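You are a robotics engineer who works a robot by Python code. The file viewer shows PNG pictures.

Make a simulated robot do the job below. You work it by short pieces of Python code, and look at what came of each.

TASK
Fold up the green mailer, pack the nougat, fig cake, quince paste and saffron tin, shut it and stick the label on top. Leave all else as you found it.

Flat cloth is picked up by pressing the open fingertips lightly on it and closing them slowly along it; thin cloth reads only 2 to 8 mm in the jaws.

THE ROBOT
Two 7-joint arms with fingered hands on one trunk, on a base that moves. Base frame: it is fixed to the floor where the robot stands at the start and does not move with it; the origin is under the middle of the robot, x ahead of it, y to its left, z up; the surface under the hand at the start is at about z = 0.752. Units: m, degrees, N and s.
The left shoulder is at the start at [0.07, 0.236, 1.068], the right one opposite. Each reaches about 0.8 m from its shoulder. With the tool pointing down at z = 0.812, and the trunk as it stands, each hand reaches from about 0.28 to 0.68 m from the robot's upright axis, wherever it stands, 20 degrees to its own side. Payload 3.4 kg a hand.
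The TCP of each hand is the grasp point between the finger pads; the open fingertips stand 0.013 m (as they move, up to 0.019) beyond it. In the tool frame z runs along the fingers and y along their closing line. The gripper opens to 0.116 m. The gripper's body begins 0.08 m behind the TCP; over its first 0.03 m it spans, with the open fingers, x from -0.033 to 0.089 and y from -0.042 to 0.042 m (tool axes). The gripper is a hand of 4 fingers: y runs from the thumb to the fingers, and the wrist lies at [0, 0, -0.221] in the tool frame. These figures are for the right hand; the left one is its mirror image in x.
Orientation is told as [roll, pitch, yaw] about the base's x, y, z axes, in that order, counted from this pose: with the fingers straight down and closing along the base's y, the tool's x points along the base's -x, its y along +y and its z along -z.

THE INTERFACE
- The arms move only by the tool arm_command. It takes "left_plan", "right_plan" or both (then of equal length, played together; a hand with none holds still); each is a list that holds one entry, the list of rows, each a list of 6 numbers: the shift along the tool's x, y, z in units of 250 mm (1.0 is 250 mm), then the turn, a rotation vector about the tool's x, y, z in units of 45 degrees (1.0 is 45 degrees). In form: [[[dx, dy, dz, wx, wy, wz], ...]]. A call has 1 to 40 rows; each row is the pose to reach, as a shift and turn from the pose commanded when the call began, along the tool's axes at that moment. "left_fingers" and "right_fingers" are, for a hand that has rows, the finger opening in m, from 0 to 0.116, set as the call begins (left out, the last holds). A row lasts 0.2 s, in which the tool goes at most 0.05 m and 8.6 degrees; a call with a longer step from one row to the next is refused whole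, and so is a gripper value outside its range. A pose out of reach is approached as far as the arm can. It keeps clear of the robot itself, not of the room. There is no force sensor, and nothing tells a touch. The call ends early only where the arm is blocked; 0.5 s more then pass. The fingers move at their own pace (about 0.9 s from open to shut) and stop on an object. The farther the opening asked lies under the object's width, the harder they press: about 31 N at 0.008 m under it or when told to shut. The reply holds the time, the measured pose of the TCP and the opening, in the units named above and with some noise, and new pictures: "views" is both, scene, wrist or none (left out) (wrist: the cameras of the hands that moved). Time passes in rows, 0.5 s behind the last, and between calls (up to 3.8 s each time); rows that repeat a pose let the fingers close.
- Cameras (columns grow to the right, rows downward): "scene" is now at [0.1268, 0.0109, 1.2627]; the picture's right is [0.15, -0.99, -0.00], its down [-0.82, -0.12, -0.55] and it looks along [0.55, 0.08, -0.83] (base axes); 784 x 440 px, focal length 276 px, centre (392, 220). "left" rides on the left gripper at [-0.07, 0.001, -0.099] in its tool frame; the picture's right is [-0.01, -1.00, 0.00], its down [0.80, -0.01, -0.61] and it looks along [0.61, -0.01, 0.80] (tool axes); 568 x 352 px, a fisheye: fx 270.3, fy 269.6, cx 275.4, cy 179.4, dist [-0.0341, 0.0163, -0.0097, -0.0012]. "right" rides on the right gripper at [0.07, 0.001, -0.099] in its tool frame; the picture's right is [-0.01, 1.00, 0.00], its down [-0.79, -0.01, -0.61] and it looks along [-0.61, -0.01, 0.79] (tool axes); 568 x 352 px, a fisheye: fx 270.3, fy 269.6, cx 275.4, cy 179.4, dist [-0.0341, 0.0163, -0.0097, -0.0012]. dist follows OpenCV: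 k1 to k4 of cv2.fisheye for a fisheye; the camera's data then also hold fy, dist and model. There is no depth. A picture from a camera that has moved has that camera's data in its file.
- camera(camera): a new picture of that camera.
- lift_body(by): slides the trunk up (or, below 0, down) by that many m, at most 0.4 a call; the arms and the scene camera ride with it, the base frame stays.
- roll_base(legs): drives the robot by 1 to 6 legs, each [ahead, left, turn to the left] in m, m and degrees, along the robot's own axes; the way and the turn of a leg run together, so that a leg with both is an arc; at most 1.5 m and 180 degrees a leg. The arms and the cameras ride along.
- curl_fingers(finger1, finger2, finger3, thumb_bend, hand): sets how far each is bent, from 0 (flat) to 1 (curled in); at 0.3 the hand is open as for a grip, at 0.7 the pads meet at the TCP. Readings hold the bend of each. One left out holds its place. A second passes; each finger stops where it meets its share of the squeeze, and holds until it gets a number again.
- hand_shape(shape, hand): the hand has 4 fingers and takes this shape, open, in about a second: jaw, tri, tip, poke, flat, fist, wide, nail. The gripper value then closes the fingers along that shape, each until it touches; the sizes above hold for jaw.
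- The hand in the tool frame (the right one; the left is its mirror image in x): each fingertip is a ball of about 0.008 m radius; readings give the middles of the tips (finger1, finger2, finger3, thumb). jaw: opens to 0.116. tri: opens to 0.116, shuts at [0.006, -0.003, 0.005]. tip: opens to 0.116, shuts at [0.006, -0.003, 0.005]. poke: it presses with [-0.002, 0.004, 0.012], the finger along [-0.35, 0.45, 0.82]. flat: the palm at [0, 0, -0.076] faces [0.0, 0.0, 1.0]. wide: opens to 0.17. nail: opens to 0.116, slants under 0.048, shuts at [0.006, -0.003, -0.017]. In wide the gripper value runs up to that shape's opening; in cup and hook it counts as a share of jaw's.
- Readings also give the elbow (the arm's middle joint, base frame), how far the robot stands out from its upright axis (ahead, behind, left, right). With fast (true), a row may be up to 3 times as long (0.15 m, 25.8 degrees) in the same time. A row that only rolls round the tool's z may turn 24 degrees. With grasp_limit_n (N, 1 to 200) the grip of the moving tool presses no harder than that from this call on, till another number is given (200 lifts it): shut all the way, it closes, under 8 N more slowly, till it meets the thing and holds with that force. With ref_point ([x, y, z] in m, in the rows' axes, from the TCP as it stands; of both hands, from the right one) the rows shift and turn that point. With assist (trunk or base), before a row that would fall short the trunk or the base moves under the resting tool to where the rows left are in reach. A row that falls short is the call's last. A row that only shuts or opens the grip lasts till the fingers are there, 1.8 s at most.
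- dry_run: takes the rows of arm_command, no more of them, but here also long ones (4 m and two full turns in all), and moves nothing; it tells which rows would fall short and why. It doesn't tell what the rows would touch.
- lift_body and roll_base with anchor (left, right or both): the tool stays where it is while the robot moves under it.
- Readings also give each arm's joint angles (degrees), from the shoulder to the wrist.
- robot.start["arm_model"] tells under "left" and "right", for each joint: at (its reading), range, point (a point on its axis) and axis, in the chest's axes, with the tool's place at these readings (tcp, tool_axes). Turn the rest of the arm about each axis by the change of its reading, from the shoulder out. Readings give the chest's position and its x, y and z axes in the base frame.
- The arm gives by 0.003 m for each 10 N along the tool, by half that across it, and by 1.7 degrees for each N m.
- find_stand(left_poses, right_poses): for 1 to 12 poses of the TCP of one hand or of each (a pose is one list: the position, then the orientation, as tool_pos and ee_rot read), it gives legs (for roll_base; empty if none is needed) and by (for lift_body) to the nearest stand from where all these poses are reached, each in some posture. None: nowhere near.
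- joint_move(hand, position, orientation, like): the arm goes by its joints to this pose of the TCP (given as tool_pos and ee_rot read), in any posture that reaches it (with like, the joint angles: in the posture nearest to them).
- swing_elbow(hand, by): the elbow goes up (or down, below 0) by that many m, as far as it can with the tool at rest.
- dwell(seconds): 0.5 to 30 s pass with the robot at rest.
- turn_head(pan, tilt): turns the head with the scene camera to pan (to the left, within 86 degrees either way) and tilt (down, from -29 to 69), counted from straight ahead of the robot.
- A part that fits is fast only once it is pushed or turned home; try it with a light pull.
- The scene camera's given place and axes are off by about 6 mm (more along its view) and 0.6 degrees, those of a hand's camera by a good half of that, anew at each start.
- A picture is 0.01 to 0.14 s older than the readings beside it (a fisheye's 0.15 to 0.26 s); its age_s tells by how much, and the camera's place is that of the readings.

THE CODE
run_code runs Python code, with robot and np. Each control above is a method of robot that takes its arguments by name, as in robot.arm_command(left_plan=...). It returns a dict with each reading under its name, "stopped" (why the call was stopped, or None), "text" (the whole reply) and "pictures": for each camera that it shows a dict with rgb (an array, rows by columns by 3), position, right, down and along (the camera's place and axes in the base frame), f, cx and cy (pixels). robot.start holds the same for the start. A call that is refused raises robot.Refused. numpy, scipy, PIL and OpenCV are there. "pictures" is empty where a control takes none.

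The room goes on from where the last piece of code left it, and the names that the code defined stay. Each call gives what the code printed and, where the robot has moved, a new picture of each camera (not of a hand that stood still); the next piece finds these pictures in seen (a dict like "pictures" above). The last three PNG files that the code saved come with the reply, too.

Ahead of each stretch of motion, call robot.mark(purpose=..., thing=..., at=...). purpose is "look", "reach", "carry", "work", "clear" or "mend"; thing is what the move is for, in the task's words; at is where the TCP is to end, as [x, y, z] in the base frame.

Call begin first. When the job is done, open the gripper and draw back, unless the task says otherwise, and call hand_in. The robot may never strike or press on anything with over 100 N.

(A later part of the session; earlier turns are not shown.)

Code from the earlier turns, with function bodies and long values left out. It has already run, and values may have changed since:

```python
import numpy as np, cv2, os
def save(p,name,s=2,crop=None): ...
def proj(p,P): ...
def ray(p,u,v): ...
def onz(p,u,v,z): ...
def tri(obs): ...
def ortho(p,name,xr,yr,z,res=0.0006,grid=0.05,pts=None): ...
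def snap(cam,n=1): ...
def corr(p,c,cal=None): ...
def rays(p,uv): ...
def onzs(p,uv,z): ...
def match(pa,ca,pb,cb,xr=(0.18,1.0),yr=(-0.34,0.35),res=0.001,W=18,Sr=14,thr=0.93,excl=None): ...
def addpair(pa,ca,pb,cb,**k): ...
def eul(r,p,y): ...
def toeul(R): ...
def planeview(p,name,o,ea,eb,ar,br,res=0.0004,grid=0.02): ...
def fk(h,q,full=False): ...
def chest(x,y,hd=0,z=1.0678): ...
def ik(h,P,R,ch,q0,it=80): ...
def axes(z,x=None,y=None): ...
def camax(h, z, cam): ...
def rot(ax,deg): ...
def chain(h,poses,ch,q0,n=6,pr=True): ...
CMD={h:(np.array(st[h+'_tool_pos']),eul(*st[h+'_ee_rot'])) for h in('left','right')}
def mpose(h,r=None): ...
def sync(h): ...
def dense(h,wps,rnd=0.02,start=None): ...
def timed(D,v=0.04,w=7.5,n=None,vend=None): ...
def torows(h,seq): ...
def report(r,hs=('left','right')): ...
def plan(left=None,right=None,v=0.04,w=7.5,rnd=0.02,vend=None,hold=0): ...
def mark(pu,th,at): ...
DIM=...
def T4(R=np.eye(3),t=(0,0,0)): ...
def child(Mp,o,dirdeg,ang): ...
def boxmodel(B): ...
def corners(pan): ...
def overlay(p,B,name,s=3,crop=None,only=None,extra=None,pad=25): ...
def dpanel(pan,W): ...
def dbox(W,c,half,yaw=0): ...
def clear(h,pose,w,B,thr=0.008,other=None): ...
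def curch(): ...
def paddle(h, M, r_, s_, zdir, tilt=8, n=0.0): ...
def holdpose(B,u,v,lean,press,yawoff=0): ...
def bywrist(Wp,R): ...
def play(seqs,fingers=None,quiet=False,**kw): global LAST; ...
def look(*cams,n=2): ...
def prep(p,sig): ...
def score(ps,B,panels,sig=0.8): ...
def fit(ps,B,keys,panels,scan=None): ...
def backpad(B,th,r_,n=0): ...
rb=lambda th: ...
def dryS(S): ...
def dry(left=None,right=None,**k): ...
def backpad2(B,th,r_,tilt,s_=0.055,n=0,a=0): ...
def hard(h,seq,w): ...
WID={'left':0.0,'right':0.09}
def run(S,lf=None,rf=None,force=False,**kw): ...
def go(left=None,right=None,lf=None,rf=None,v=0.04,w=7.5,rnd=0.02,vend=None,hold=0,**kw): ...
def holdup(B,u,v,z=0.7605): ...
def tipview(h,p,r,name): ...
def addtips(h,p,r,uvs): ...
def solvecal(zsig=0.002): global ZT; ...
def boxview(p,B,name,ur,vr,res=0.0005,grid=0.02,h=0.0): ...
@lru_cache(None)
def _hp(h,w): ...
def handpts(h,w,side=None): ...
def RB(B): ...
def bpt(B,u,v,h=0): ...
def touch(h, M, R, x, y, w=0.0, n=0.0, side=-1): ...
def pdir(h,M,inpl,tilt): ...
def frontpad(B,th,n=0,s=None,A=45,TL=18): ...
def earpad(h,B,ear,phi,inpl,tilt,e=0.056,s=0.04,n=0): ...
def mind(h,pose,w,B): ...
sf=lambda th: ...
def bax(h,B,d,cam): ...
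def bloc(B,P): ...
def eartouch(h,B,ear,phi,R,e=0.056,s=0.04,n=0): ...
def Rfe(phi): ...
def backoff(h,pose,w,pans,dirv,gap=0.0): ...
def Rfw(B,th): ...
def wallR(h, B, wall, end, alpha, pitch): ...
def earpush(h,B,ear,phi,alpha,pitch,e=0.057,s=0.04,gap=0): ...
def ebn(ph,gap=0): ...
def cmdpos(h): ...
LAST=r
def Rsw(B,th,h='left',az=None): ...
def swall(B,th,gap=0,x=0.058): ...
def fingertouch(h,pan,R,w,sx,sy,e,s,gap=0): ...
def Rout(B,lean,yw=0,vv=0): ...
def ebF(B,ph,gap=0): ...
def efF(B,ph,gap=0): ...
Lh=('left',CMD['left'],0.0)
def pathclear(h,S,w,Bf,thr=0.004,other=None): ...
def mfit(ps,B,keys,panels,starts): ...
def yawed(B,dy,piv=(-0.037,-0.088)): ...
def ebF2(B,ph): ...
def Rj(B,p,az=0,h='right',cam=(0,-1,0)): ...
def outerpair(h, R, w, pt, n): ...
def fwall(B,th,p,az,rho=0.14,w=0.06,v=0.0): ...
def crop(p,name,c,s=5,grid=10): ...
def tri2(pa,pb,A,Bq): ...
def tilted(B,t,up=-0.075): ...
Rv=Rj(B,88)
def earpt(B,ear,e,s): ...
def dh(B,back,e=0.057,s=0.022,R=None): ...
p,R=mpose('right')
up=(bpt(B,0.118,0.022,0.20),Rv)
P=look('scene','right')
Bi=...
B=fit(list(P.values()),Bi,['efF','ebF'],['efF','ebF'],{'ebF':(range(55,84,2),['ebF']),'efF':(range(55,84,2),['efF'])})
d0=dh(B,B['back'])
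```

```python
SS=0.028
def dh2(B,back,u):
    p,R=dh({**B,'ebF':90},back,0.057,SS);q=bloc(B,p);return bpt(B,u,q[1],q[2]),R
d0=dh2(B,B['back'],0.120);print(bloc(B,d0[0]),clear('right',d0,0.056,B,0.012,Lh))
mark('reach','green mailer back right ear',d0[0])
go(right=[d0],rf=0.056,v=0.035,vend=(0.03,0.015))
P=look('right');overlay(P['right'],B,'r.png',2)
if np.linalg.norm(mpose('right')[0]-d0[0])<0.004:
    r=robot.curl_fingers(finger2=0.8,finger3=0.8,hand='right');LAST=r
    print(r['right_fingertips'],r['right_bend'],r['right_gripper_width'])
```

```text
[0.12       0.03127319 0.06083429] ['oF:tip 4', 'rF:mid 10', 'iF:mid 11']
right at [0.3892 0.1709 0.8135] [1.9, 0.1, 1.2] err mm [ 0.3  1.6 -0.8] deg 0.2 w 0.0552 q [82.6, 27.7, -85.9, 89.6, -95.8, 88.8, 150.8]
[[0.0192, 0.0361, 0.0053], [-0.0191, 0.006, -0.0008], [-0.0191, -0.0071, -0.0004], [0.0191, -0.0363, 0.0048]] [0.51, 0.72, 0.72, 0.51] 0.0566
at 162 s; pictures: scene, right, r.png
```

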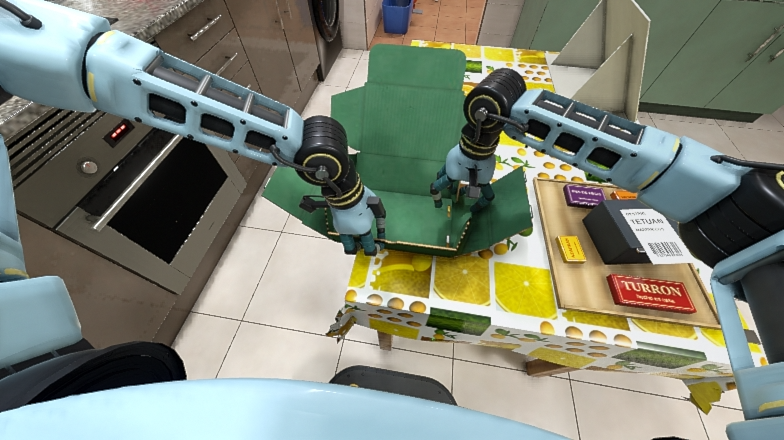

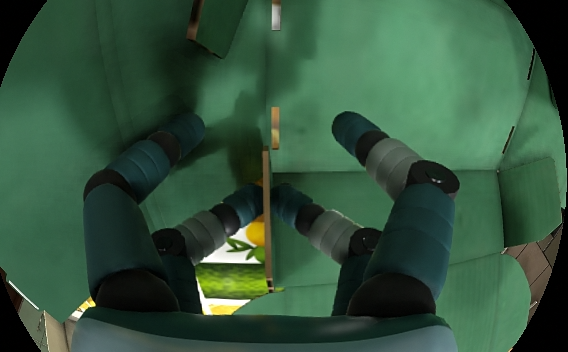

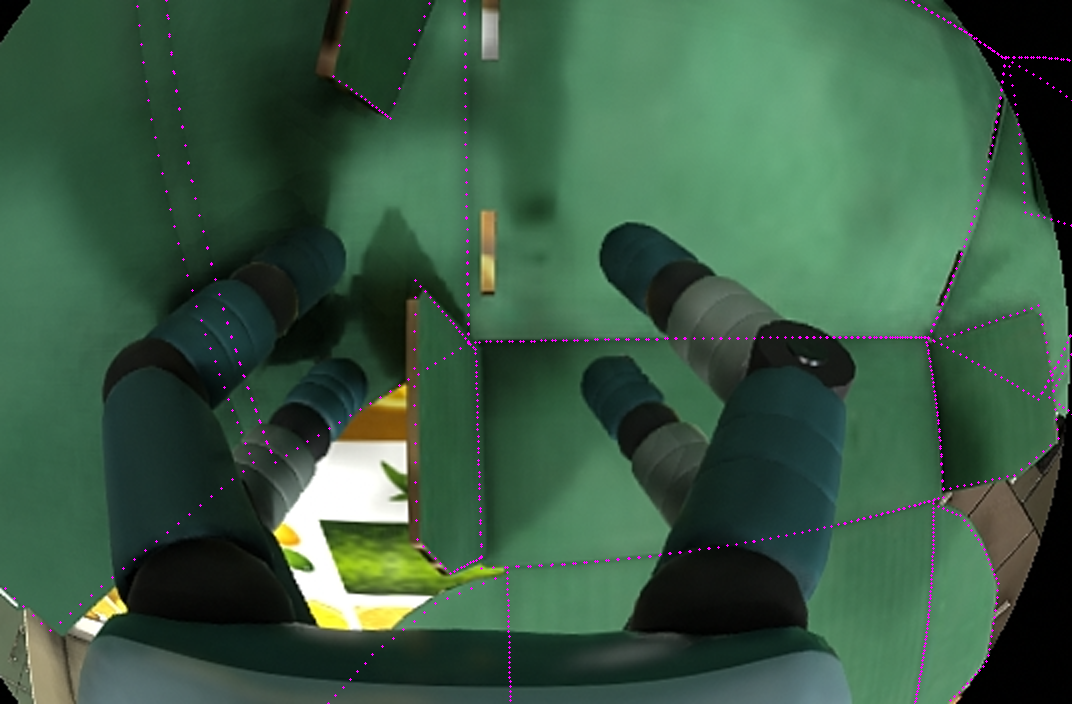

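```python
p,R=mpose('right');tp=p+R@np.mean(LAST['right_fingertips'][1:3],0);q=bloc(B,tp);print(q)
dv,dhh=q[1]-DIM['b'],q[2];t=np.radians(B['back']);s_=dv*np.cos(t)+dhh*np.sin(t);e_=-dv*np.sin(t)+dhh*np.cos(t);print('e,s',e_,s_)
off=CMD['right'][0]-tp
def dh3(back,u):
    t=np.radians(back);return bpt(B,u,DIM['b']+s_*np.cos(t)-e_*np.sin(t),s_*np.sin(t)+e_*np.cos(t))+off,Rv
arc=[dh3(b,np.interp(b,[50,80],[q[0],0.1163])) for b in(58,66,74,82,90.5)]
pl,Rl=mpose('left');tl=bloc(B,pl+Rl@np.mean(LAST['left_fingertips'],0));print(tl)
rr=np.hypot(tl[1]+DIM['b'],tl[2]);dL=RB(B)@[0,-DIM['b']-0.001-tl[1],rr-tl[2]-0.0005];print(dL)
Lu=(CMD['left'][0]+dL,CMD['left'][1])
Bu={**B,'back':90,'front':90,'ebF':90,'oF':25}
print(bloc(B,arc[-1][0]),clear('right',arc[-1],0.056,Bu,0.02,('left',Lu,0)))
mark('work','green mailer front and back walls',arc[-1][0])
go(right=arc,left=[Lu],v=0.012,rnd=0.004)
print(LAST['right_fingertips'],LAST['left_fingertips'])
P=look('scene','right','left')
Bi=mfit(list(P.values()),{**Bu,'efF':78,'oF':35},['x','y','yaw','back','lid','front','efF','oF'],['base','back','lid','tuck','dN','dF','front','oF','iF','efF','ebF'],[{},dict(back=85,front=85),dict(back=88,lid=-5,front=88)])
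overlay(P['scene'],Bi,'s.png',2);overlay(P['right'],Bi,'r.png',2);overlay(P['left'],Bi,'l.png',2)
```

```text
[0.11863866 0.05077529 0.0604481 ]
e,s 0.058269661942463524 0.03033776373136922
[-0.03669769 -0.09131229  0.04848536]
[0.01381153 0.00014485 0.00171212]
[ 0.11766134 -0.00153428  0.03021431] ['table:tip 17', 'base:tip 18', 'efF:tip 9', 'oF:tip -2']
left at [0.2796 0.3257 0.8041] [0.0, 13.8, 88.6] err mm [-2.   0.7 -1.1] deg 0.2 w 0.0124 q [-58.4, 145.6, 47.4, 120.7, -71.1, 45.0, 67.2]
right at [0.3577 0.1727 0.7848] [1.9, -0.4, 1.1] err mm [1.6 1.4 1.1] deg 0.5 w 0.0566 q [79.5, 30.6, -88.0, 97.7, -99.2, 85.9, 156.4]
[[0.0192, 0.0361, 0.0053], [-0.0191, 0.006, -0.0008], [-0.0191, -0.0071, -0.0004], [0.0191, -0.0363, 0.0048]] [[-0.0191, 0.0065, 0.0], [0.019, 0.0086, 0.0013], [0.0195, -0.0023, 0.0003], [-0.0176, -0.0064, 0.0007]]
1043.7 {'x': 0.3613, 'y': 0.2885, 'yaw': -93.5, 'back': 86.8, 'lid': -2.8, 'front': 83.9, 'efF': 81.6, 'oF': 34.7}
at 163 s; pictures: scene, right, left, s.png, r.png, l.png
```

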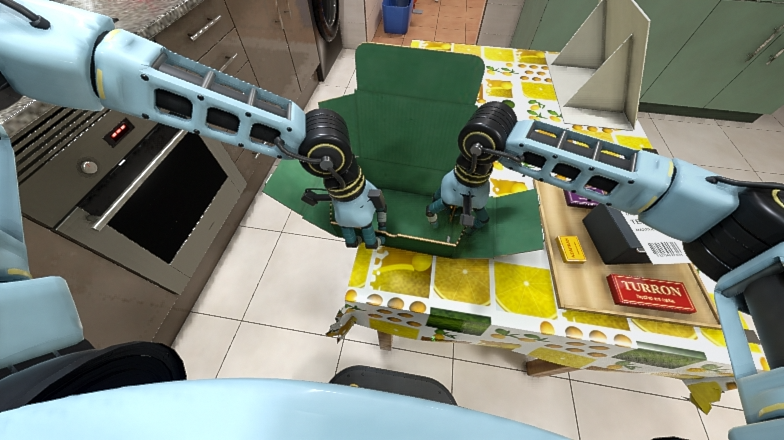

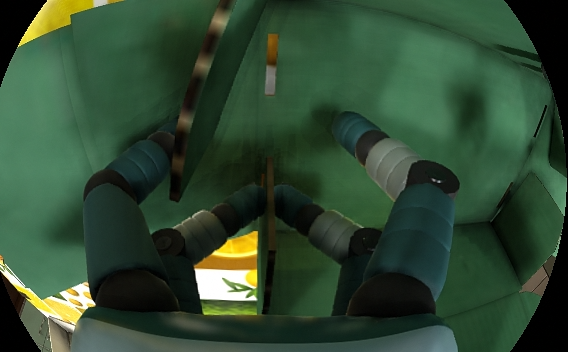

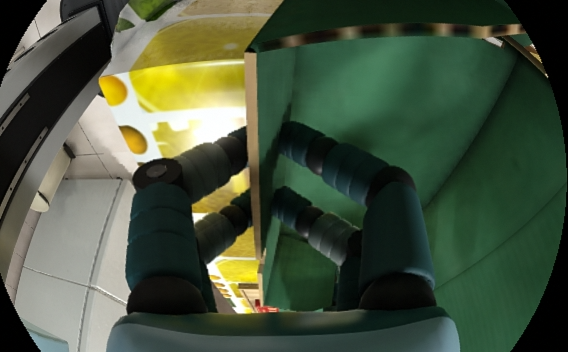

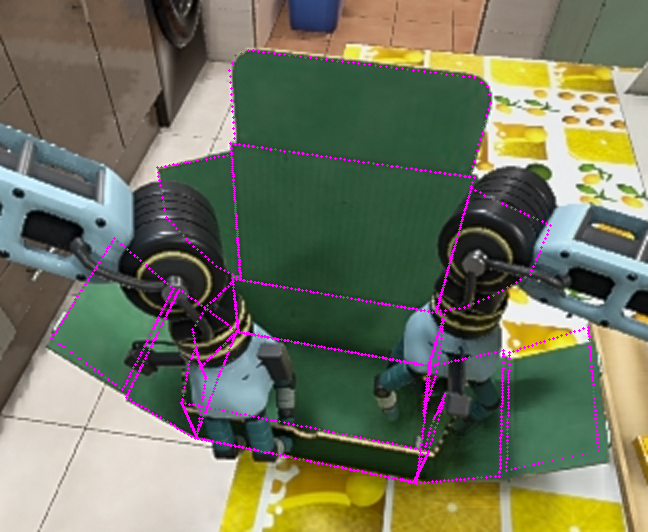

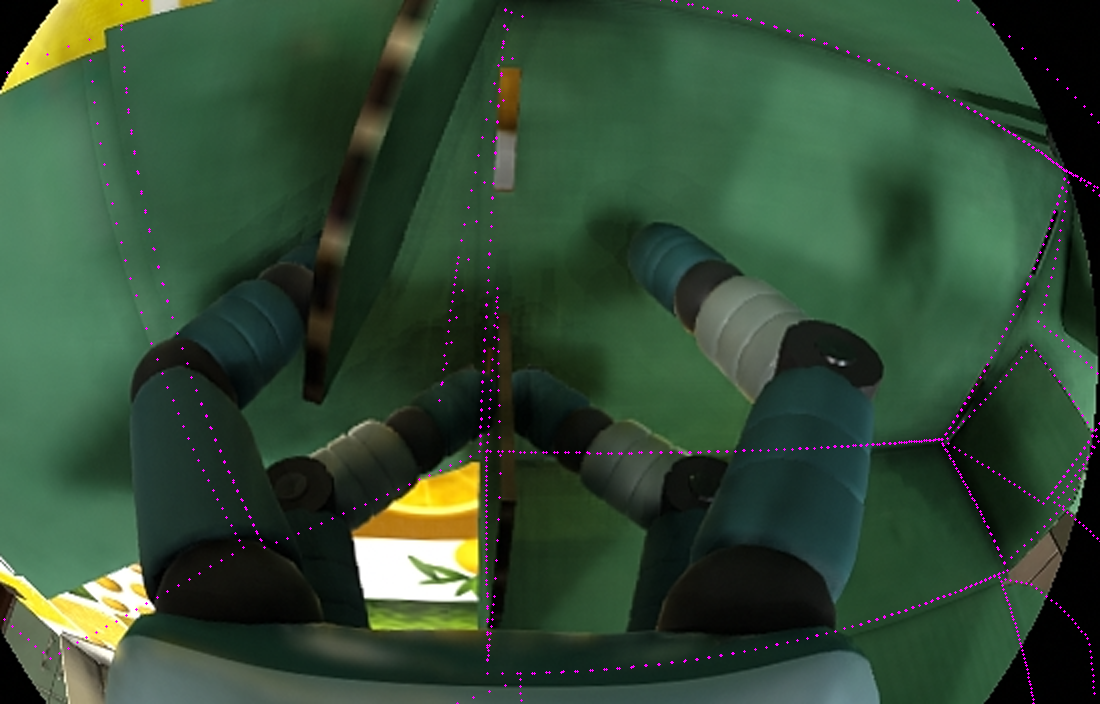

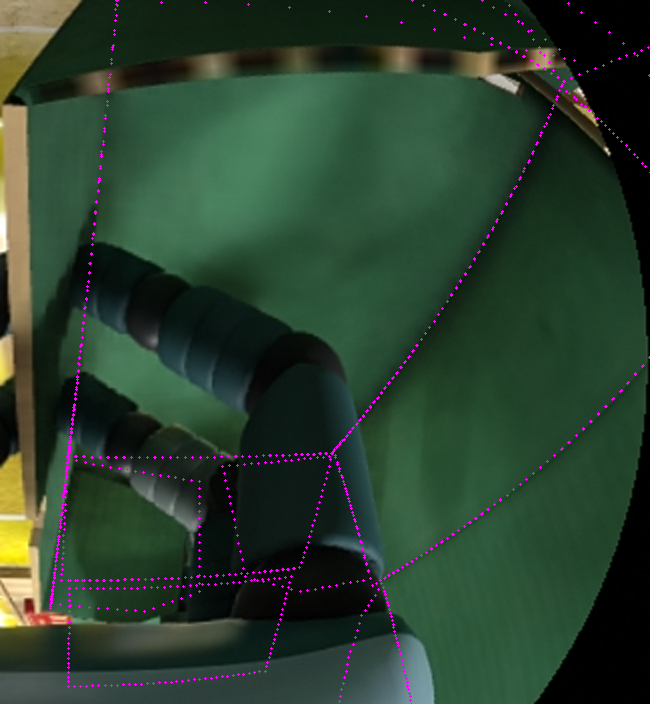

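```python
B=dict(Bi)
mark('work','green mailer front and back walls',CMD['right'][0]-[0,0,0.004])
r=robot.curl_fingers(finger1=0.8,thumb_bend=0.8,hand='right');LAST=r
print(r['right_fingertips'],r['right_bend'],r['right_gripper_width'])
WID['right']=0
go(right=[(CMD['right'][0]-[0,0,0.0045],Rv)],left=[(CMD['left'][0]+[0.003,0,0],CMD['left'][1])],v=0.01)
print(LAST['right_fingertips'],LAST['left_fingertips'])
P=look('scene','right','left')
Bi=mfit(list(P.values()),{**B,'efF':88,'oF':35,'efN':84,'ebN':84},['x','y','yaw','back','lid','front','oF','oN'],['base','back','lid','tuck','dN','dF','front','oF','iF','efF','ebF','oN','iN'],[{},dict(back=90,front=88,oN=36),dict(back=88,lid=-5,front=90)])
overlay(P['scene'],Bi,'s.png',2);overlay(P['right'],Bi,'r.png',2);overlay(P['left'],Bi,'l.png',2)
```

```text
[[0.0195, 0.0003, -0.0043], [-0.0191, 0.006, -0.0008], [-0.0191, -0.0071, -0.0004], [0.018, -0.0165, 0.0056]] [0.76, 0.72, 0.72, 0.64] 0.0048
left at [0.2824 0.3258 0.8037] [-0.1, 13.8, 88.3] err mm [-2.2  0.8 -1.5] deg 0.4 w 0.0125 q [-58.7, 145.8, 47.5, 119.9, -70.7, 45.2, 66.5]
right at [0.3575 0.1722 0.782 ] [1.9, -0.3, 1.0] err mm [1.4 0.9 2.8] deg 0.4 w 0.0038 q [79.1, 30.5, -88.2, 97.4, -99.5, 85.6, 156.4]
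[[0.0189, -0.0074, -0.0078], [-0.0191, 0.006, -0.0008], [-0.0191, -0.0071, -0.0004], [0.0178, -0.0211, 0.0053]] [[-0.0191, 0.0065, 0.0], [0.019, 0.0086, 0.0013], [0.0195, -0.0023, 0.0003], [-0.0176, -0.0064, 0.0007]]
1284.2 {'x': 0.3633, 'y': 0.2867, 'yaw': -93.0, 'back': 85.5, 'lid': 1.9, 'front': 80.6, 'oF': 33.7, 'oN': 42.4}
at 165 s; pictures: scene, right, s.png, r.png, l.png
```

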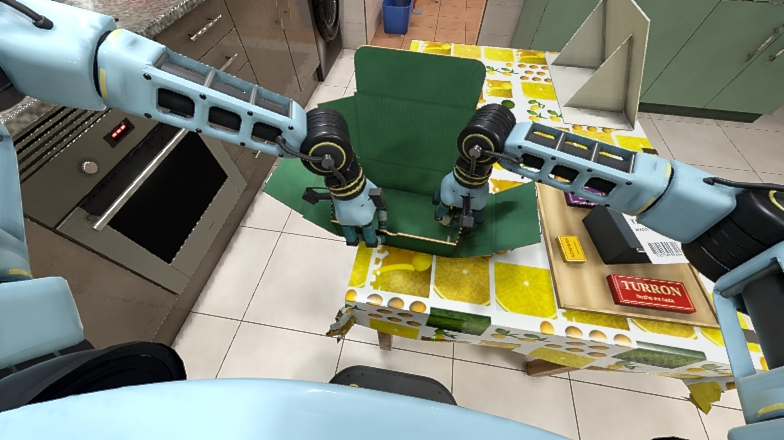

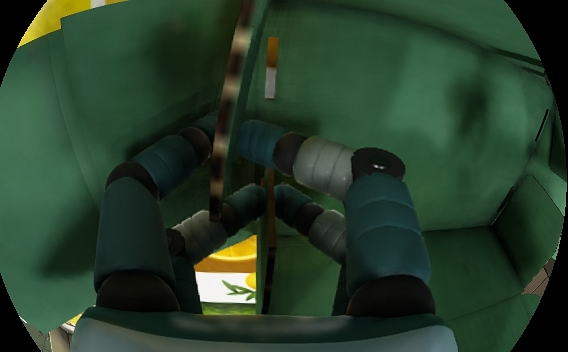

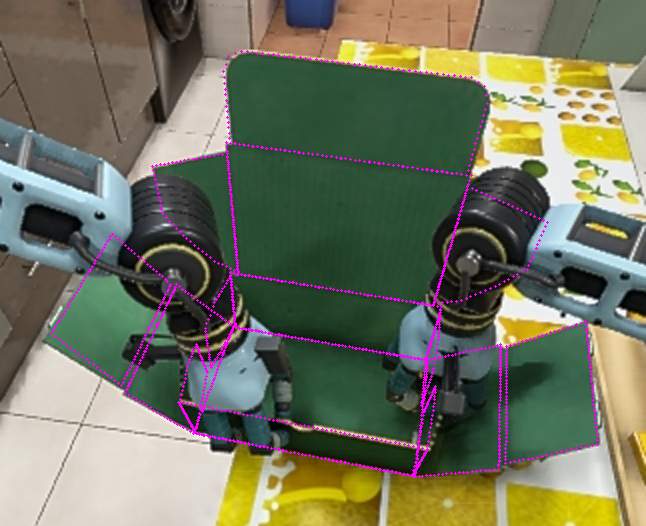

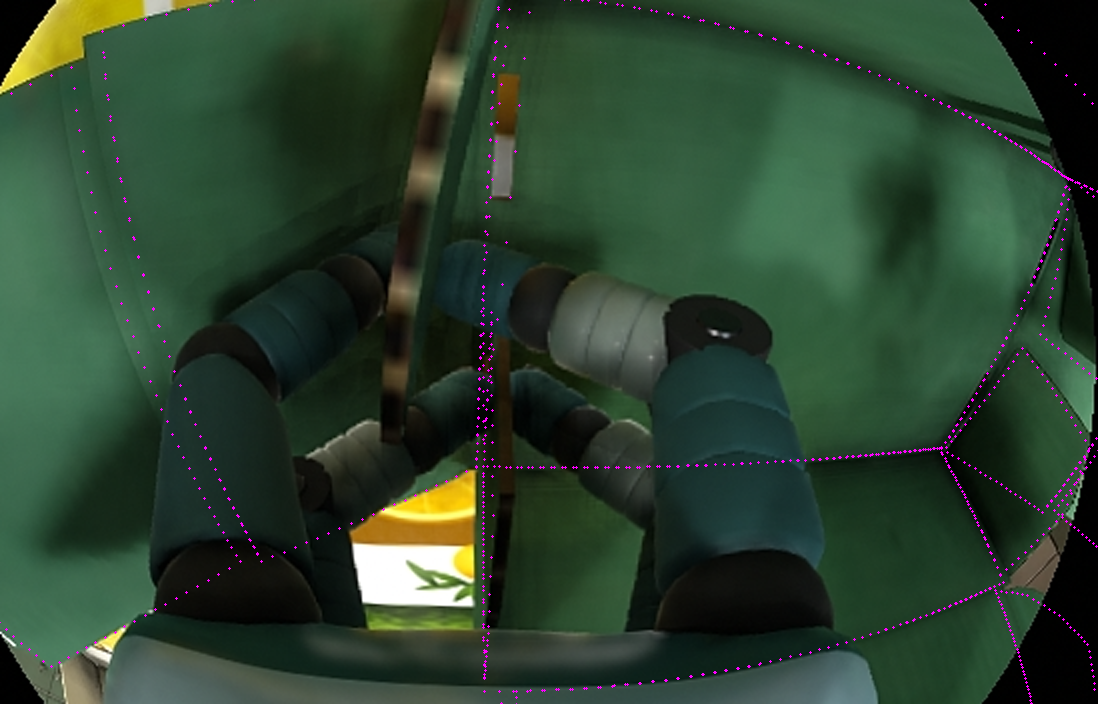

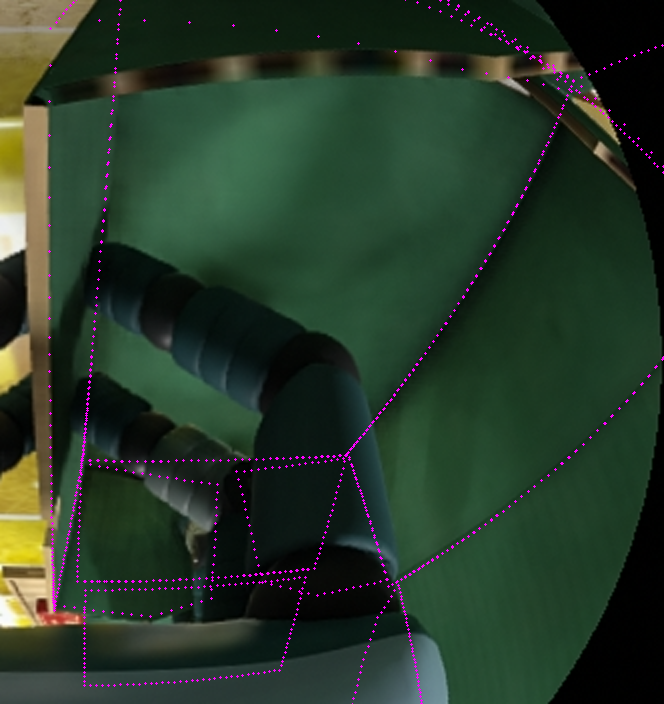

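```python
B=dict(Bi)
mark('mend','green mailer front right ear',CMD['right'][0])
r=robot.curl_fingers(finger1=0.69,hand='right');LAST=r
print(r['right_fingertips'],r['right_bend'],r['right_gripper_width']);report(r)
P=look('scene','right','left')
Bi=mfit(list(P.values()),{**B,'efF':88,'oF':35,'efN':84,'ebN':84},['x','y','yaw','back','lid','front','oF','oN'],['base','back','lid','tuck','dN','dF','front','oF','iF','ebF','oN','iN'],[{},dict(back=90,front=86)])
overlay(P['right'],Bi,'r.png',2)
```

```text
[[0.0187, 0.0104, 0.0051], [-0.0191, 0.006, -0.0008], [-0.0191, -0.0071, -0.0004], [0.0177, -0.0155, 0.0034]] [0.68, 0.72, 0.72, 0.64] 0.0115
left at [0.2828 0.3255 0.8038] [-0.1, 13.9, 88.5] err mm [-1.8  0.5 -1.4] deg 0.2 w 0.0126 q [-58.7, 145.8, 47.6, 119.9, -70.7, 45.1, 66.6]
right at [0.3568 0.1724 0.7799] [1.9, -0.4, 1.1] err mm [0.7 1.1 0.7] deg 0.5 w 0.0115 q [79.0, 30.6, -88.2, 97.5, -99.5, 85.4, 156.3]
1268.1 {'x': 0.3638, 'y': 0.2882, 'yaw': -92.7, 'back': 86.5, 'lid': 2.2, 'front': 81.3, 'oF': 30.4, 'oN': 47.0}
at 166 s; pictures: scene, right, r.png
```

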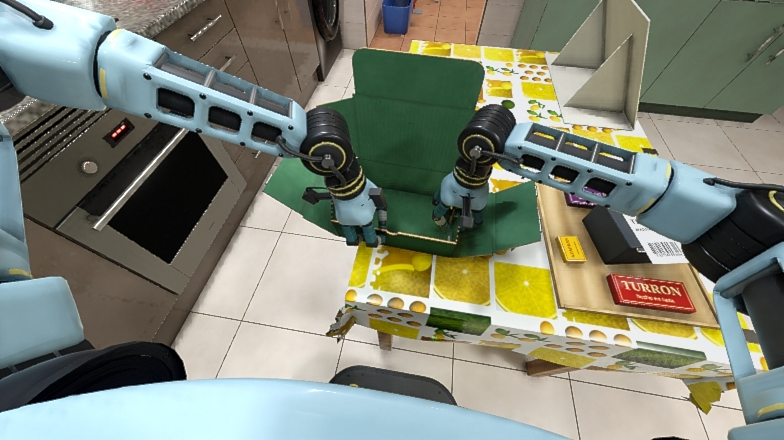

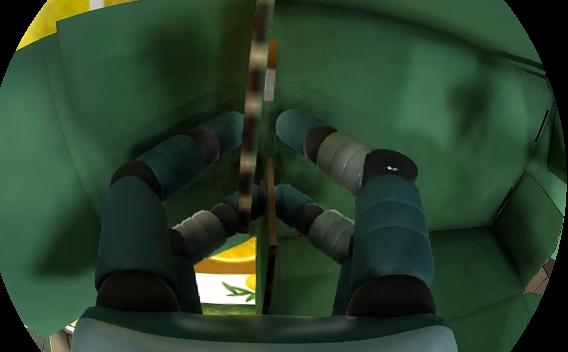

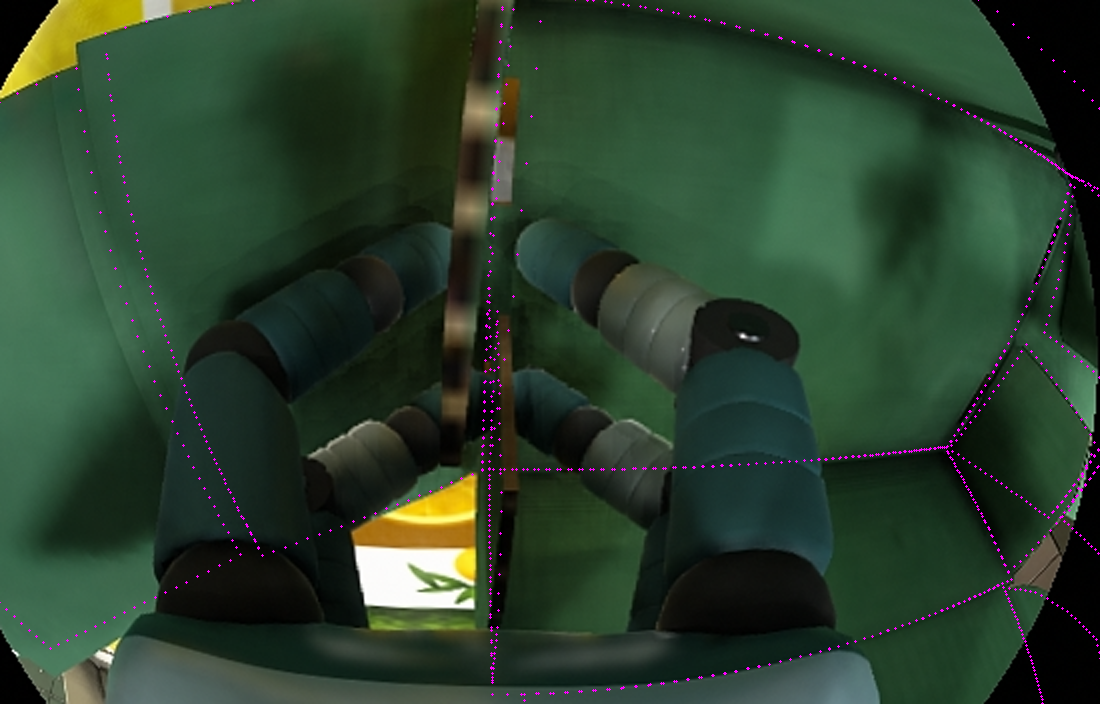

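```python
r=robot.curl_fingers(thumb_bend=0.8,hand='right');LAST=r
print(r['right_fingertips'],r['right_bend'],r['right_gripper_width'])
P=look('right');crop(P['right'],'a.png',(140,0,420,320),3,20)
```

```text
[[0.0186, 0.0202, 0.0067], [-0.0191, 0.006, -0.0008], [-0.0191, -0.0071, -0.0004], [0.0178, 0.0079, -0.0032]] [0.61, 0.72, 0.72, 0.8] 0.0013
at 167 s; pictures: scene, right, a.png
```

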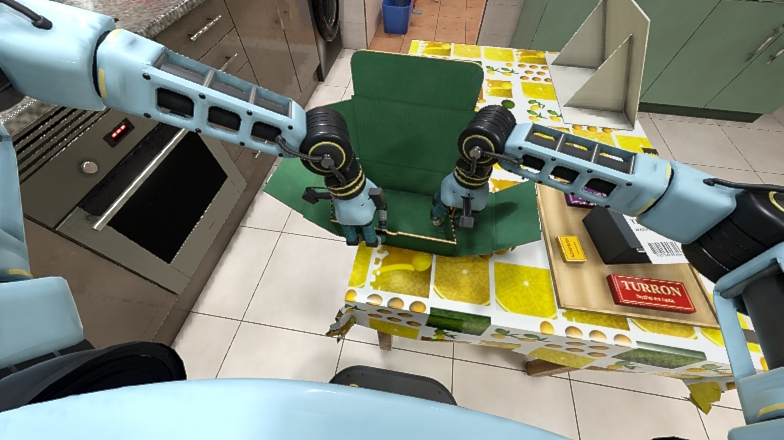

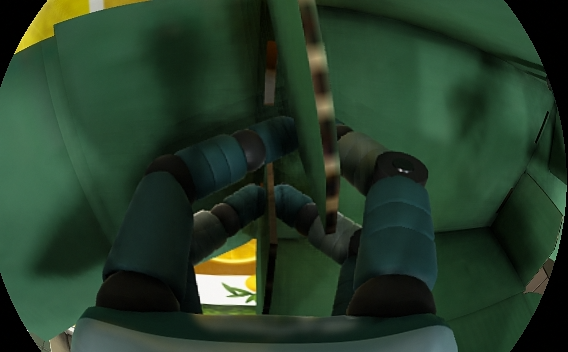

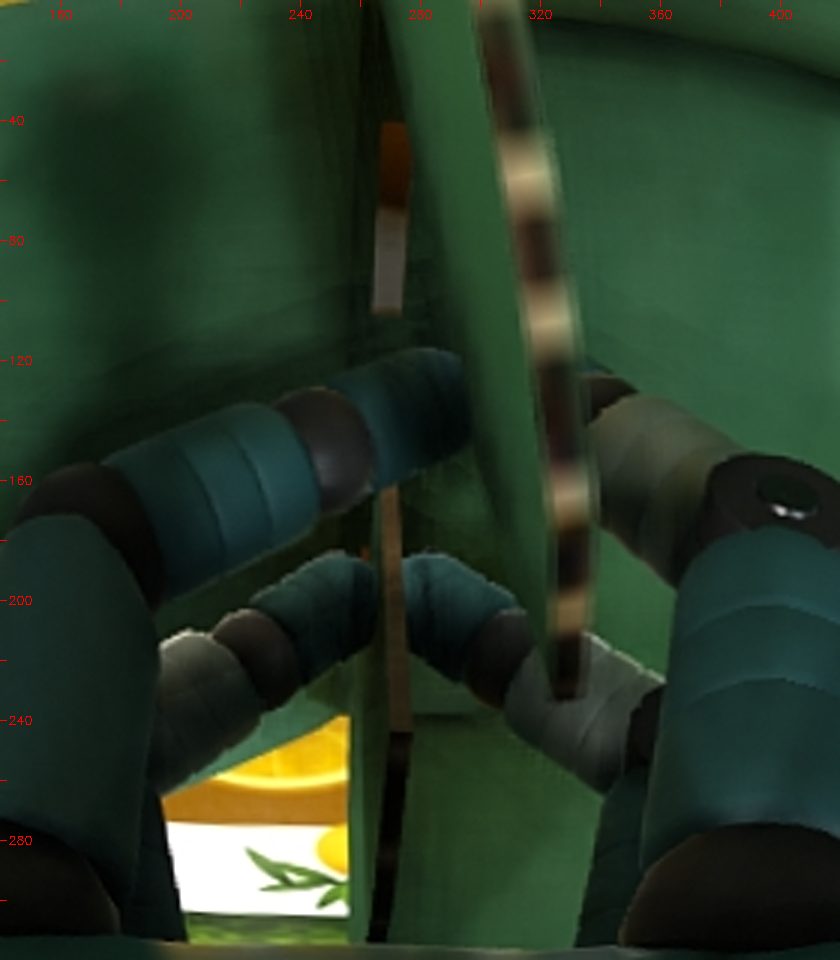

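```python
mark('work','green mailer front and back walls',CMD['right'][0]-[0,0,0.008])
go(right=[(CMD['right'][0]-[0,0,0.008],Rv)],v=0.008)
print(LAST['right_fingertips'],LAST['left_fingertips'])
P=look('scene','right','left')
Bi=mfit(list(P.values()),{**Bi,'efF':100,'oF':30,'efN':84,'ebN':84,'oN':44},['x','y','yaw','back','lid','front','oF','oN'],['base','back','lid','tuck','dN','dF','front','oF','iF','ebF','oN','iN'],[{},dict(back=90,front=87,lid=0),dict(back=92,front=90,lid=-2)])
overlay(P['scene'],Bi,'s.png',2);overlay(P['right'],Bi,'r.png',2);overlay(P['left'],Bi,'l.png',2)
```

```text
right at [0.3569 0.1724 0.777 ] [2.4, -0.6, 1.1] err mm [0.8 1.1 5.8] deg 0.7 w 0.0008 q [78.5, 30.8, -88.4, 97.6, -100.1, 84.6, 156.1]
[[0.019, 0.0164, 0.0067], [-0.0188, 0.0057, -0.0021], [-0.0199, -0.007, -0.0022], [0.0178, 0.0019, -0.0007]] [[-0.0191, 0.0065, 0.0], [0.019, 0.0086, 0.0013], [0.0195, -0.0023, 0.0003], [-0.0176, -0.0064, 0.0007]]
1164.9 {'x': 0.3635, 'y': 0.2883, 'yaw': -92.8, 'back': 88.1, 'lid': 2.7, 'front': 80.9, 'oF': 30.2, 'oN': 43.9}
at 169 s; pictures: scene, right, s.png, r.png, l.png
```

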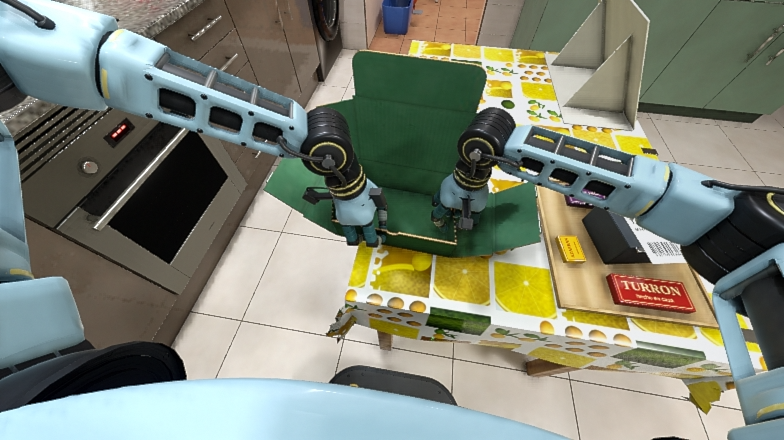

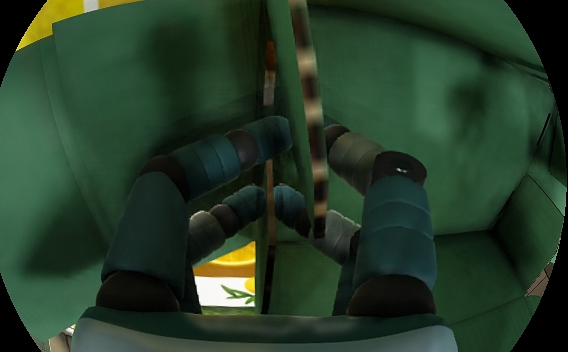

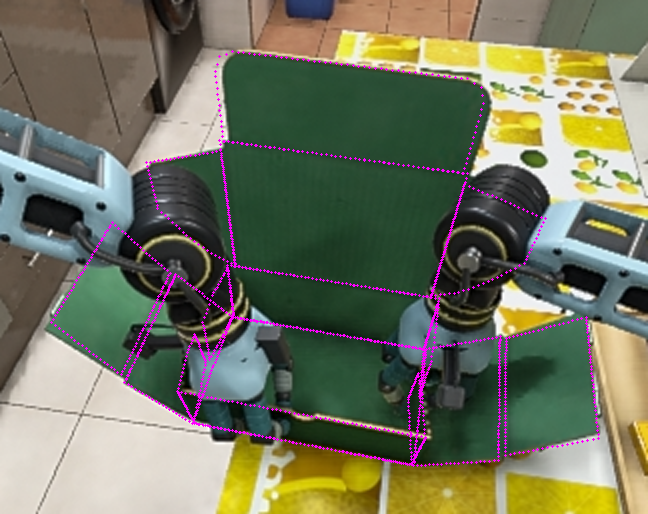

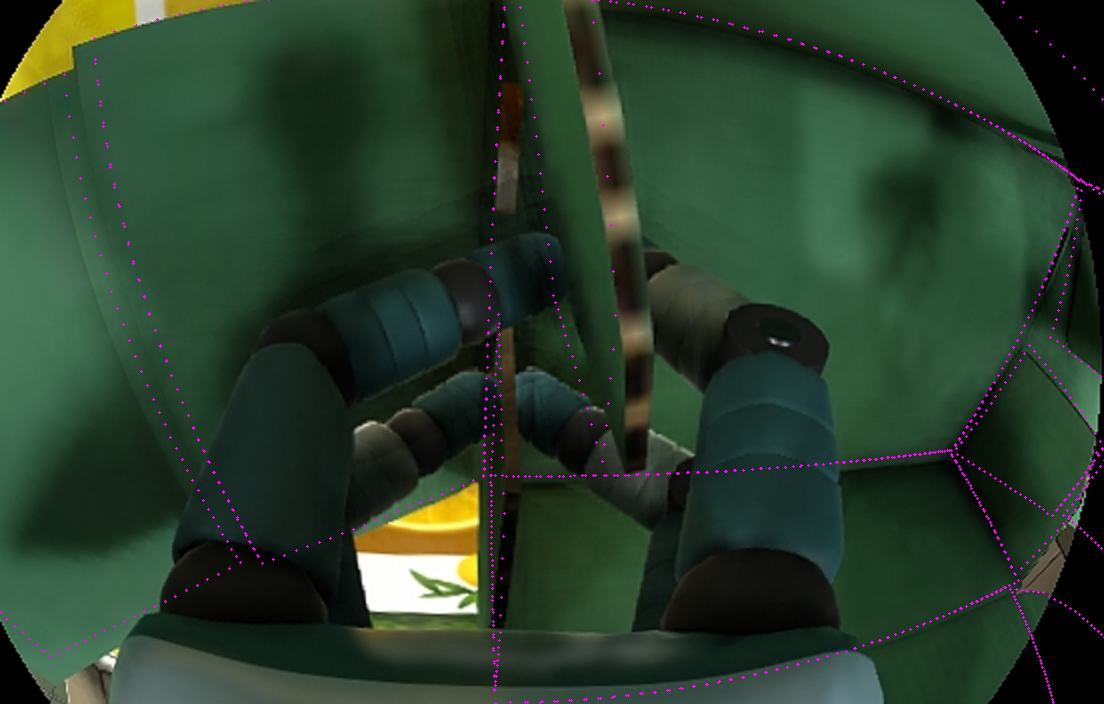

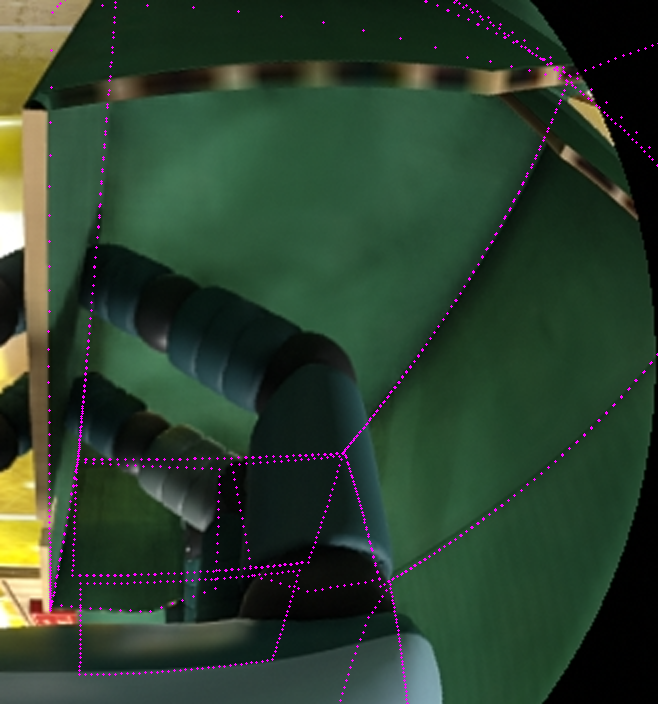

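```python
B={**Bi,'front':86,'efF':100,'ebF':90,'efN':86,'ebN':86}
def sp(B,end,x,h,v=0.0): return bpt(B,(-1 if end=='N' else 1)*(DIM['a']-x),v,h)
def Rs(h,B,end,p,az=0):
    p=np.radians(p);a=np.radians(az);sg=1 if end=='N' else -1
    return bax(h,B,[sg*np.cos(p),0,-np.sin(p)],[sg*np.sin(a)*np.sin(p),-np.cos(a),np.sin(a)*np.cos(p)])
def inpair(h,B,end,p,w,x,hh,v=-0.008,az=0):
    R=Rs(h,B,end,p,az);n=RB(B)@[(1 if end=='N' else -1)*np.sin(np.radians(p)),0,np.cos(np.radians(p))]
    return outerpair(h,R,w,sp(B,end,x,hh,v),n)
def wth(h,B,end,th,rho,p,w=0.05,gap=0,**k):
    t=np.radians(th);d=0.010+gap
    return inpair(h,B,end,p,w,-rho*np.cos(t)-d*np.sin(t),rho*np.sin(t)-d*np.cos(t),**k)
def wpsi(h,B,end,psi,r,p,w=0.05,**k):
    s=np.radians(psi);b=np.radians(min(psi/2,90))
    return inpair(h,B,end,p,w,0.0065*np.sin(b)+r*np.sin(s)-0.01*np.cos(s),0.084+0.0065*np.cos(b)+r*np.cos(s)+0.01*np.sin(s),**k)
def sideB(B,end,th,psi=None):
    return {**B,'o'+end:th,'r'+end:3 if psi is None else psi/2,'i'+end:2 if psi is None else psi/2}
seq=[(sideB(B,'N',44),wth('left',B,'N',46,0.152,12,gap=0.06))]+[(sideB(B,'N',th-2),wth('left',B,'N',th,rho,p)) for th,rho,p in((46,0.152,14),(60,0.151,24),(75,0.150,36),(92,0.149,48))]+[(sideB(B,'N',90,ps),wpsi('left',B,'N',ps,r,p)) for ps,r,p in((20,0.056,58),(40,0.052,68),(60,0.049,77),(80,0.048,85),(100,0.049,90),(115,0.050,90),(130,0.056,90))]
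Rh=('right',mpose('right'),0)
for b,p in seq: print(np.round(p[0],3),np.round(bloc(B,p[0]),3),clear('left',p,0.05,b,0.008,Rh))
ch=curch()
for q0 in([50,65,-60,90,-45,65,90],[50,65,-60,90,135,-65,-90]):
    q,ep,er,_=ik('left',*seq[0][1],ch,q0);print('start',np.round(q),ep,er)
    chain('left',[p for b,p in seq],ch,q)
```

```text
[0.37  0.574 0.783] [-0.286 -0.008  0.029] []
[0.368 0.532 0.825] [-0.244 -0.008  0.072] ['iN:tip 0']
[0.366 0.509 0.851] [-0.22  -0.008  0.098] ['iN:tip 0']
[0.365 0.478 0.872] [-0.19  -0.008  0.119] ['iN:tip 0']
[0.363 0.439 0.884] [-0.151 -0.008  0.131] ['iN:tip 0']
[0.362 0.426 0.887] [-0.138 -0.008  0.133] ['iN:tip -0']
[0.362 0.411 0.882] [-0.122 -0.008  0.129] ['iN:tip -0']
[0.361 0.399 0.874] [-0.111 -0.008  0.12 ] ['iN:tip -0']
[0.361 0.39  0.863] [-0.102 -0.008  0.109] ['iN:tip -0']
[0.36  0.385 0.848] [-0.096 -0.008  0.095] ['efN:tip 6', 'oN:tip 2', 'rN:tip 2', 'iN:tip -0']
[0.36  0.385 0.834] [-0.096 -0.008  0.08 ] ['efN:tip -1', 'ebN:tip 1', 'oN:tip 1', 'rN:tip 4', 'iN:tip -0']
[0.36  0.384 0.817] [-0.096 -0.008  0.063] ['efN:tip -1', 'ebN:tip -2', 'oN:tip 1', 'iN:tip -0']
start [ 56.  47. -76.  28. -22. 106.  59.] 1.5312849600150744e-06 0.00020036702381683155
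[0.37  0.574 0.783] [ 58.  47. -81.  28. -19. 106.  58.] err 0.000 0.0 elbow [0.14 0.66 0.96]
[0.368 0.532 0.825] [ 60.  61. -80.  59. -19.  90.  68.] err 0.000 0.0 elbow [0.1  0.71 0.99]
[0.366 0.509 0.851] [ 67.  67. -81.  76. -28.  80.  79.] err 0.000 0.0 elbow [0.08 0.72 1.02]
[0.365 0.478 0.872] [ 74.  69. -82.  88. -41.  74.  94.] err 0.000 0.0 elbow [0.08 0.73 1.04]
[0.363 0.439 0.884] [ 82.  66. -83.  98. -55.  71. 112.] err 0.000 0.0 elbow [0.1  0.72 1.05]
[0.362 0.426 0.887] [ 87.  62. -85. 101. -64.  74. 122.] err 0.000 0.0 elbow [0.11 0.71 1.06]
[0.362 0.411 0.882] [ 92.  56. -89. 103. -72.  77. 132.] err 0.000 0.0 elbow [0.13 0.69 1.07]
[0.361 0.399 0.874] [ 95.  50. -93. 103. -78.  81. 139.] err 0.000 0.0 elbow [0.16 0.67 1.08]
[0.361 0.39  0.863] [ 98.  44. -97. 102. -82.  83. 145.] err 0.000 0.0 elbow [0.17 0.65 1.09]
[0.36  0.385 0.848] [  99.   40. -100.  102.  -84.   84.  148.] err 0.000 0.0 elbow [0.19 0.63 1.1 ]
[0.36  0.385 0.834] [  98.   39. -102.  101.  -85.   82.  148.] err 0.000 0.0 elbow [0.19 0.63 1.09]
[0.36  0.384 0.817] [  96.   39. -103.  101.  -87.   81.  148.] err 0.000 0.0 elbow [0.19 0.63 1.09]
start [  47.   42.  -38.   28.  128. -111. -115.] 9.450554127628702e-05 0.01761879656655887
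[0.37  0.574 0.783] [  46.   42.  -37.   28.  127. -111. -115.] err 0.000 0.0 elbow [0.13 0.65 0.94]
[0.368 0.532 0.825] [  33.   49.  -26.   59.  129. -100.  -98.] err 0.000 0.0 elbow [0.08 0.68 0.92]
[0.366 0.509 0.851] [ 32.  54. -25.  75. 124. -93. -87.] err 0.000 0.0 elbow [0.07 0.69 0.94]
[0.365 0.478 0.872] [ 37.  57. -29.  88. 116. -88. -75.] err 0.000 0.0 elbow [0.08 0.7  0.96]
[0.363 0.439 0.884] [ 50.  58. -42.  98. 109. -85. -61.] err 0.000 0.0 elbow [0.1  0.7  0.98]
[0.362 0.426 0.887] [ 65.  58. -58. 101. 105. -84. -54.] err 0.000 0.0 elbow [0.11 0.7  1.01]
[0.362 0.411 0.882] [ 79.  55. -73. 103. 101. -84. -46.] err 0.000 0.0 elbow [0.14 0.69 1.04]
[0.361 0.399 0.874] [ 88.  50. -83. 103.  98. -85. -40.] err 0.000 0.0 elbow [0.16 0.67 1.06]
[0.361 0.39  0.863] [ 93.  44. -91. 102.  95. -87. -35.] err 0.000 0.0 elbow [0.18 0.65 1.08]
[0.36  0.385 0.848] [ 94.  40. -95. 101.  93. -87. -32.] err 0.000 0.0 elbow [0.19 0.64 1.08]
[0.36  0.385 0.834] [ 93.  40. -96. 101.  92. -85. -32.] err 0.000 0.0 elbow [0.19 0.63 1.08]
[0.36  0.384 0.817] [ 92.  40. -98. 101.  90. -84. -32.] err 0.000 0.0 elbow [0.19 0.63 1.07]
at 169 s; pictures: none, as the robot has not moved
```

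```python
def jpath(h,qa,qb,ch,w,Bm,other=None,n=20,thr=0.03):
    for s in np.linspace(0,1,n+1):
        q=np.array(qa)*(1-s)+np.array(qb)*s;p,R=fk(h,q);p=ch[1]@p+ch[0];R=ch[1]@R
        c=clear(h,(p,R),w,Bm,thr,other)
        if c or int(round(s*n))%4==0: print(round(s,2),np.round(p,3),np.round(R[:,2],2),c)
L1=(CMD['left'][0]+[-0.003,0.008,0.07],CMD['left'][1])
L2=(np.array([0.21,0.44,0.92]),eul(0,20,70))
qa=chain('left',[L1,L2],ch,LAST['left_joint angles'])
dry(left=[L1,L2])
pre=inpair('left',B,'N',18,0.05,-0.165,0.11,v=-0.04);print(pre[0],toeul(pre[1]))
for q0 in([60,61,-80,59,-19,90,68],[33,49,-26,59,129,-100,-98]):
    qb,ep,er,_=ik('left',*pre,ch,q0);print(np.round(qb),ep,er)
    jpath('left',qa,qb,ch,0.05,B,Rh)
dry(left=[L1,L2,(np.array([0.2,0.58,0.9]),Rs('left',B,'N',45,-40)),pre])
```

```text
[0.282 0.333 0.875] [-51. 141.  52. 121. -61.  55.  62.] err 0.000 0.0 elbow [0.15 0.64 1.2 ]
[0.21 0.44 0.92] [-22. 112.  30. 133. -52.  71.  27.] err 0.000 0.0 elbow [0.02 0.73 1.17]
7 rows: every row is in reach
[0.33820699 0.58788635 0.83366022] [ 7.20000000e+01 -1.27222187e-14  1.77188587e+02]
[ 61.  68. -81.  60. -22.  94.  67.] 1.7016806221726875e-05 0.0037733860274081596
0.0 [0.21 0.44 0.92] [-0.12 -0.32 -0.94] []
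0.2 [0.253 0.505 0.929] [-0.08 -0.53 -0.85] ['iN:tip 29']
0.25 [0.261 0.519 0.928] [-0.07 -0.58 -0.81] ['iN:tip 26']
0.3 [0.267 0.533 0.925] [-0.06 -0.63 -0.78] ['iN:tip 30']
0.4 [0.277 0.555 0.916] [-0.04 -0.72 -0.69] []
0.6 [0.295 0.581 0.887] [-0.01 -0.86 -0.51] []
0.8 [0.314 0.587 0.854] [-0.02 -0.93 -0.36] []
1.0 [0.338 0.588 0.834] [-0.05 -0.95 -0.31] []
[  30.   57.  -23.   60.  130. -104. -100.] 2.5044239387653647e-05 0.006497837415116278
0.0 [0.21 0.44 0.92] [-0.12 -0.32 -0.94] []
0.2 [0.366 0.421 1.079] [ 0.43 -0.86 -0.26] []
0.4 [0.499 0.654 1.142] [ 0.96 -0.25  0.14] []
0.6 [0.494 0.827 0.961] [ 0.89  0.22 -0.41] []
0.8 [0.418 0.735 0.793] [ 0.45 -0.33 -0.83] []
1.0 [0.338 0.588 0.834] [-0.05 -0.95 -0.31] []
23 rows: left hand would fall short: row 22, 23 (row 22: joint 1 at its end (1 is at the shoulder); short by 0.003 m and 1.0 degrees; another posture of the arm reaches the last pose; with assist the robot looks for a place from which the rows are in reach)
at 169 s; pictures: scene
```

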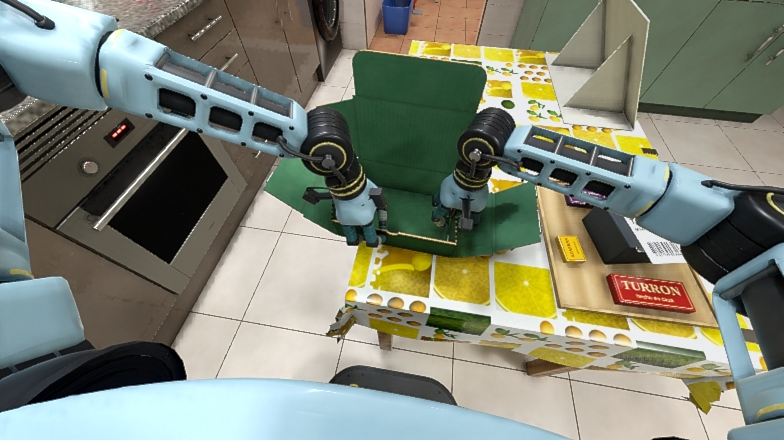

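```python
L2=(np.array([0.195,0.45,0.915]),eul(0,22,68))
mark('clear','green mailer front wall',L2[0])
S=plan(left=[(CMD['left'][0]+[-0.002,0.003,0.02],CMD['left'][1]),L1,L2],v=0.04,rnd=0.015)
pathclear('left',S,0.05,B,0.005,Rh)
run(S,lf=0.05);report(LAST,['right']);print(LAST['right_fingertips'])
P=look('scene','right','left')
Bi=mfit(list(P.values()),B,['x','y','yaw','back','lid','front','oF','oN','efN','ebN'],['base','back','lid','tuck','dN','dF','front','oF','iF','ebF','oN','iN','efN','ebN'],[{},dict(back=90,front=89,lid=0),dict(back=88,front=83,lid=2,yaw=-91.5)])
overlay(P['scene'],Bi,'s.png',3);overlay(P['left'],Bi,'l.png',3)
```

```text
left at [0.1939 0.4476 0.9158] [0.0, 22.1, 68.0] err mm [-1.1 -2.4  0.8] deg 0.1 w 0.0507 q [-38.5, 99.7, 48.2, 135.8, -58.9, 80.0, 28.6]
right at [0.356  0.1725 0.7743] [2.2, -0.9, 1.5] err mm [-0.1  1.2  3.1] deg 0.9 w 0.0031 q [78.3, 30.6, -88.7, 97.5, -100.6, 84.3, 155.9]
[[0.0185, 0.0203, 0.0068], [-0.0188, 0.0057, -0.0021], [-0.0199, -0.007, -0.0022], [0.0196, 0.0107, -0.008]]
1591.6 {'x': 0.3656, 'y': 0.2867, 'yaw': -94.6, 'back': 92.9, 'lid': -2.3, 'front': 88.2, 'oF': 35.4, 'oN': 39.5, 'efN': 84.5, 'ebN': 90.6}
at 171 s; pictures: scene, left, s.png, l.png
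```

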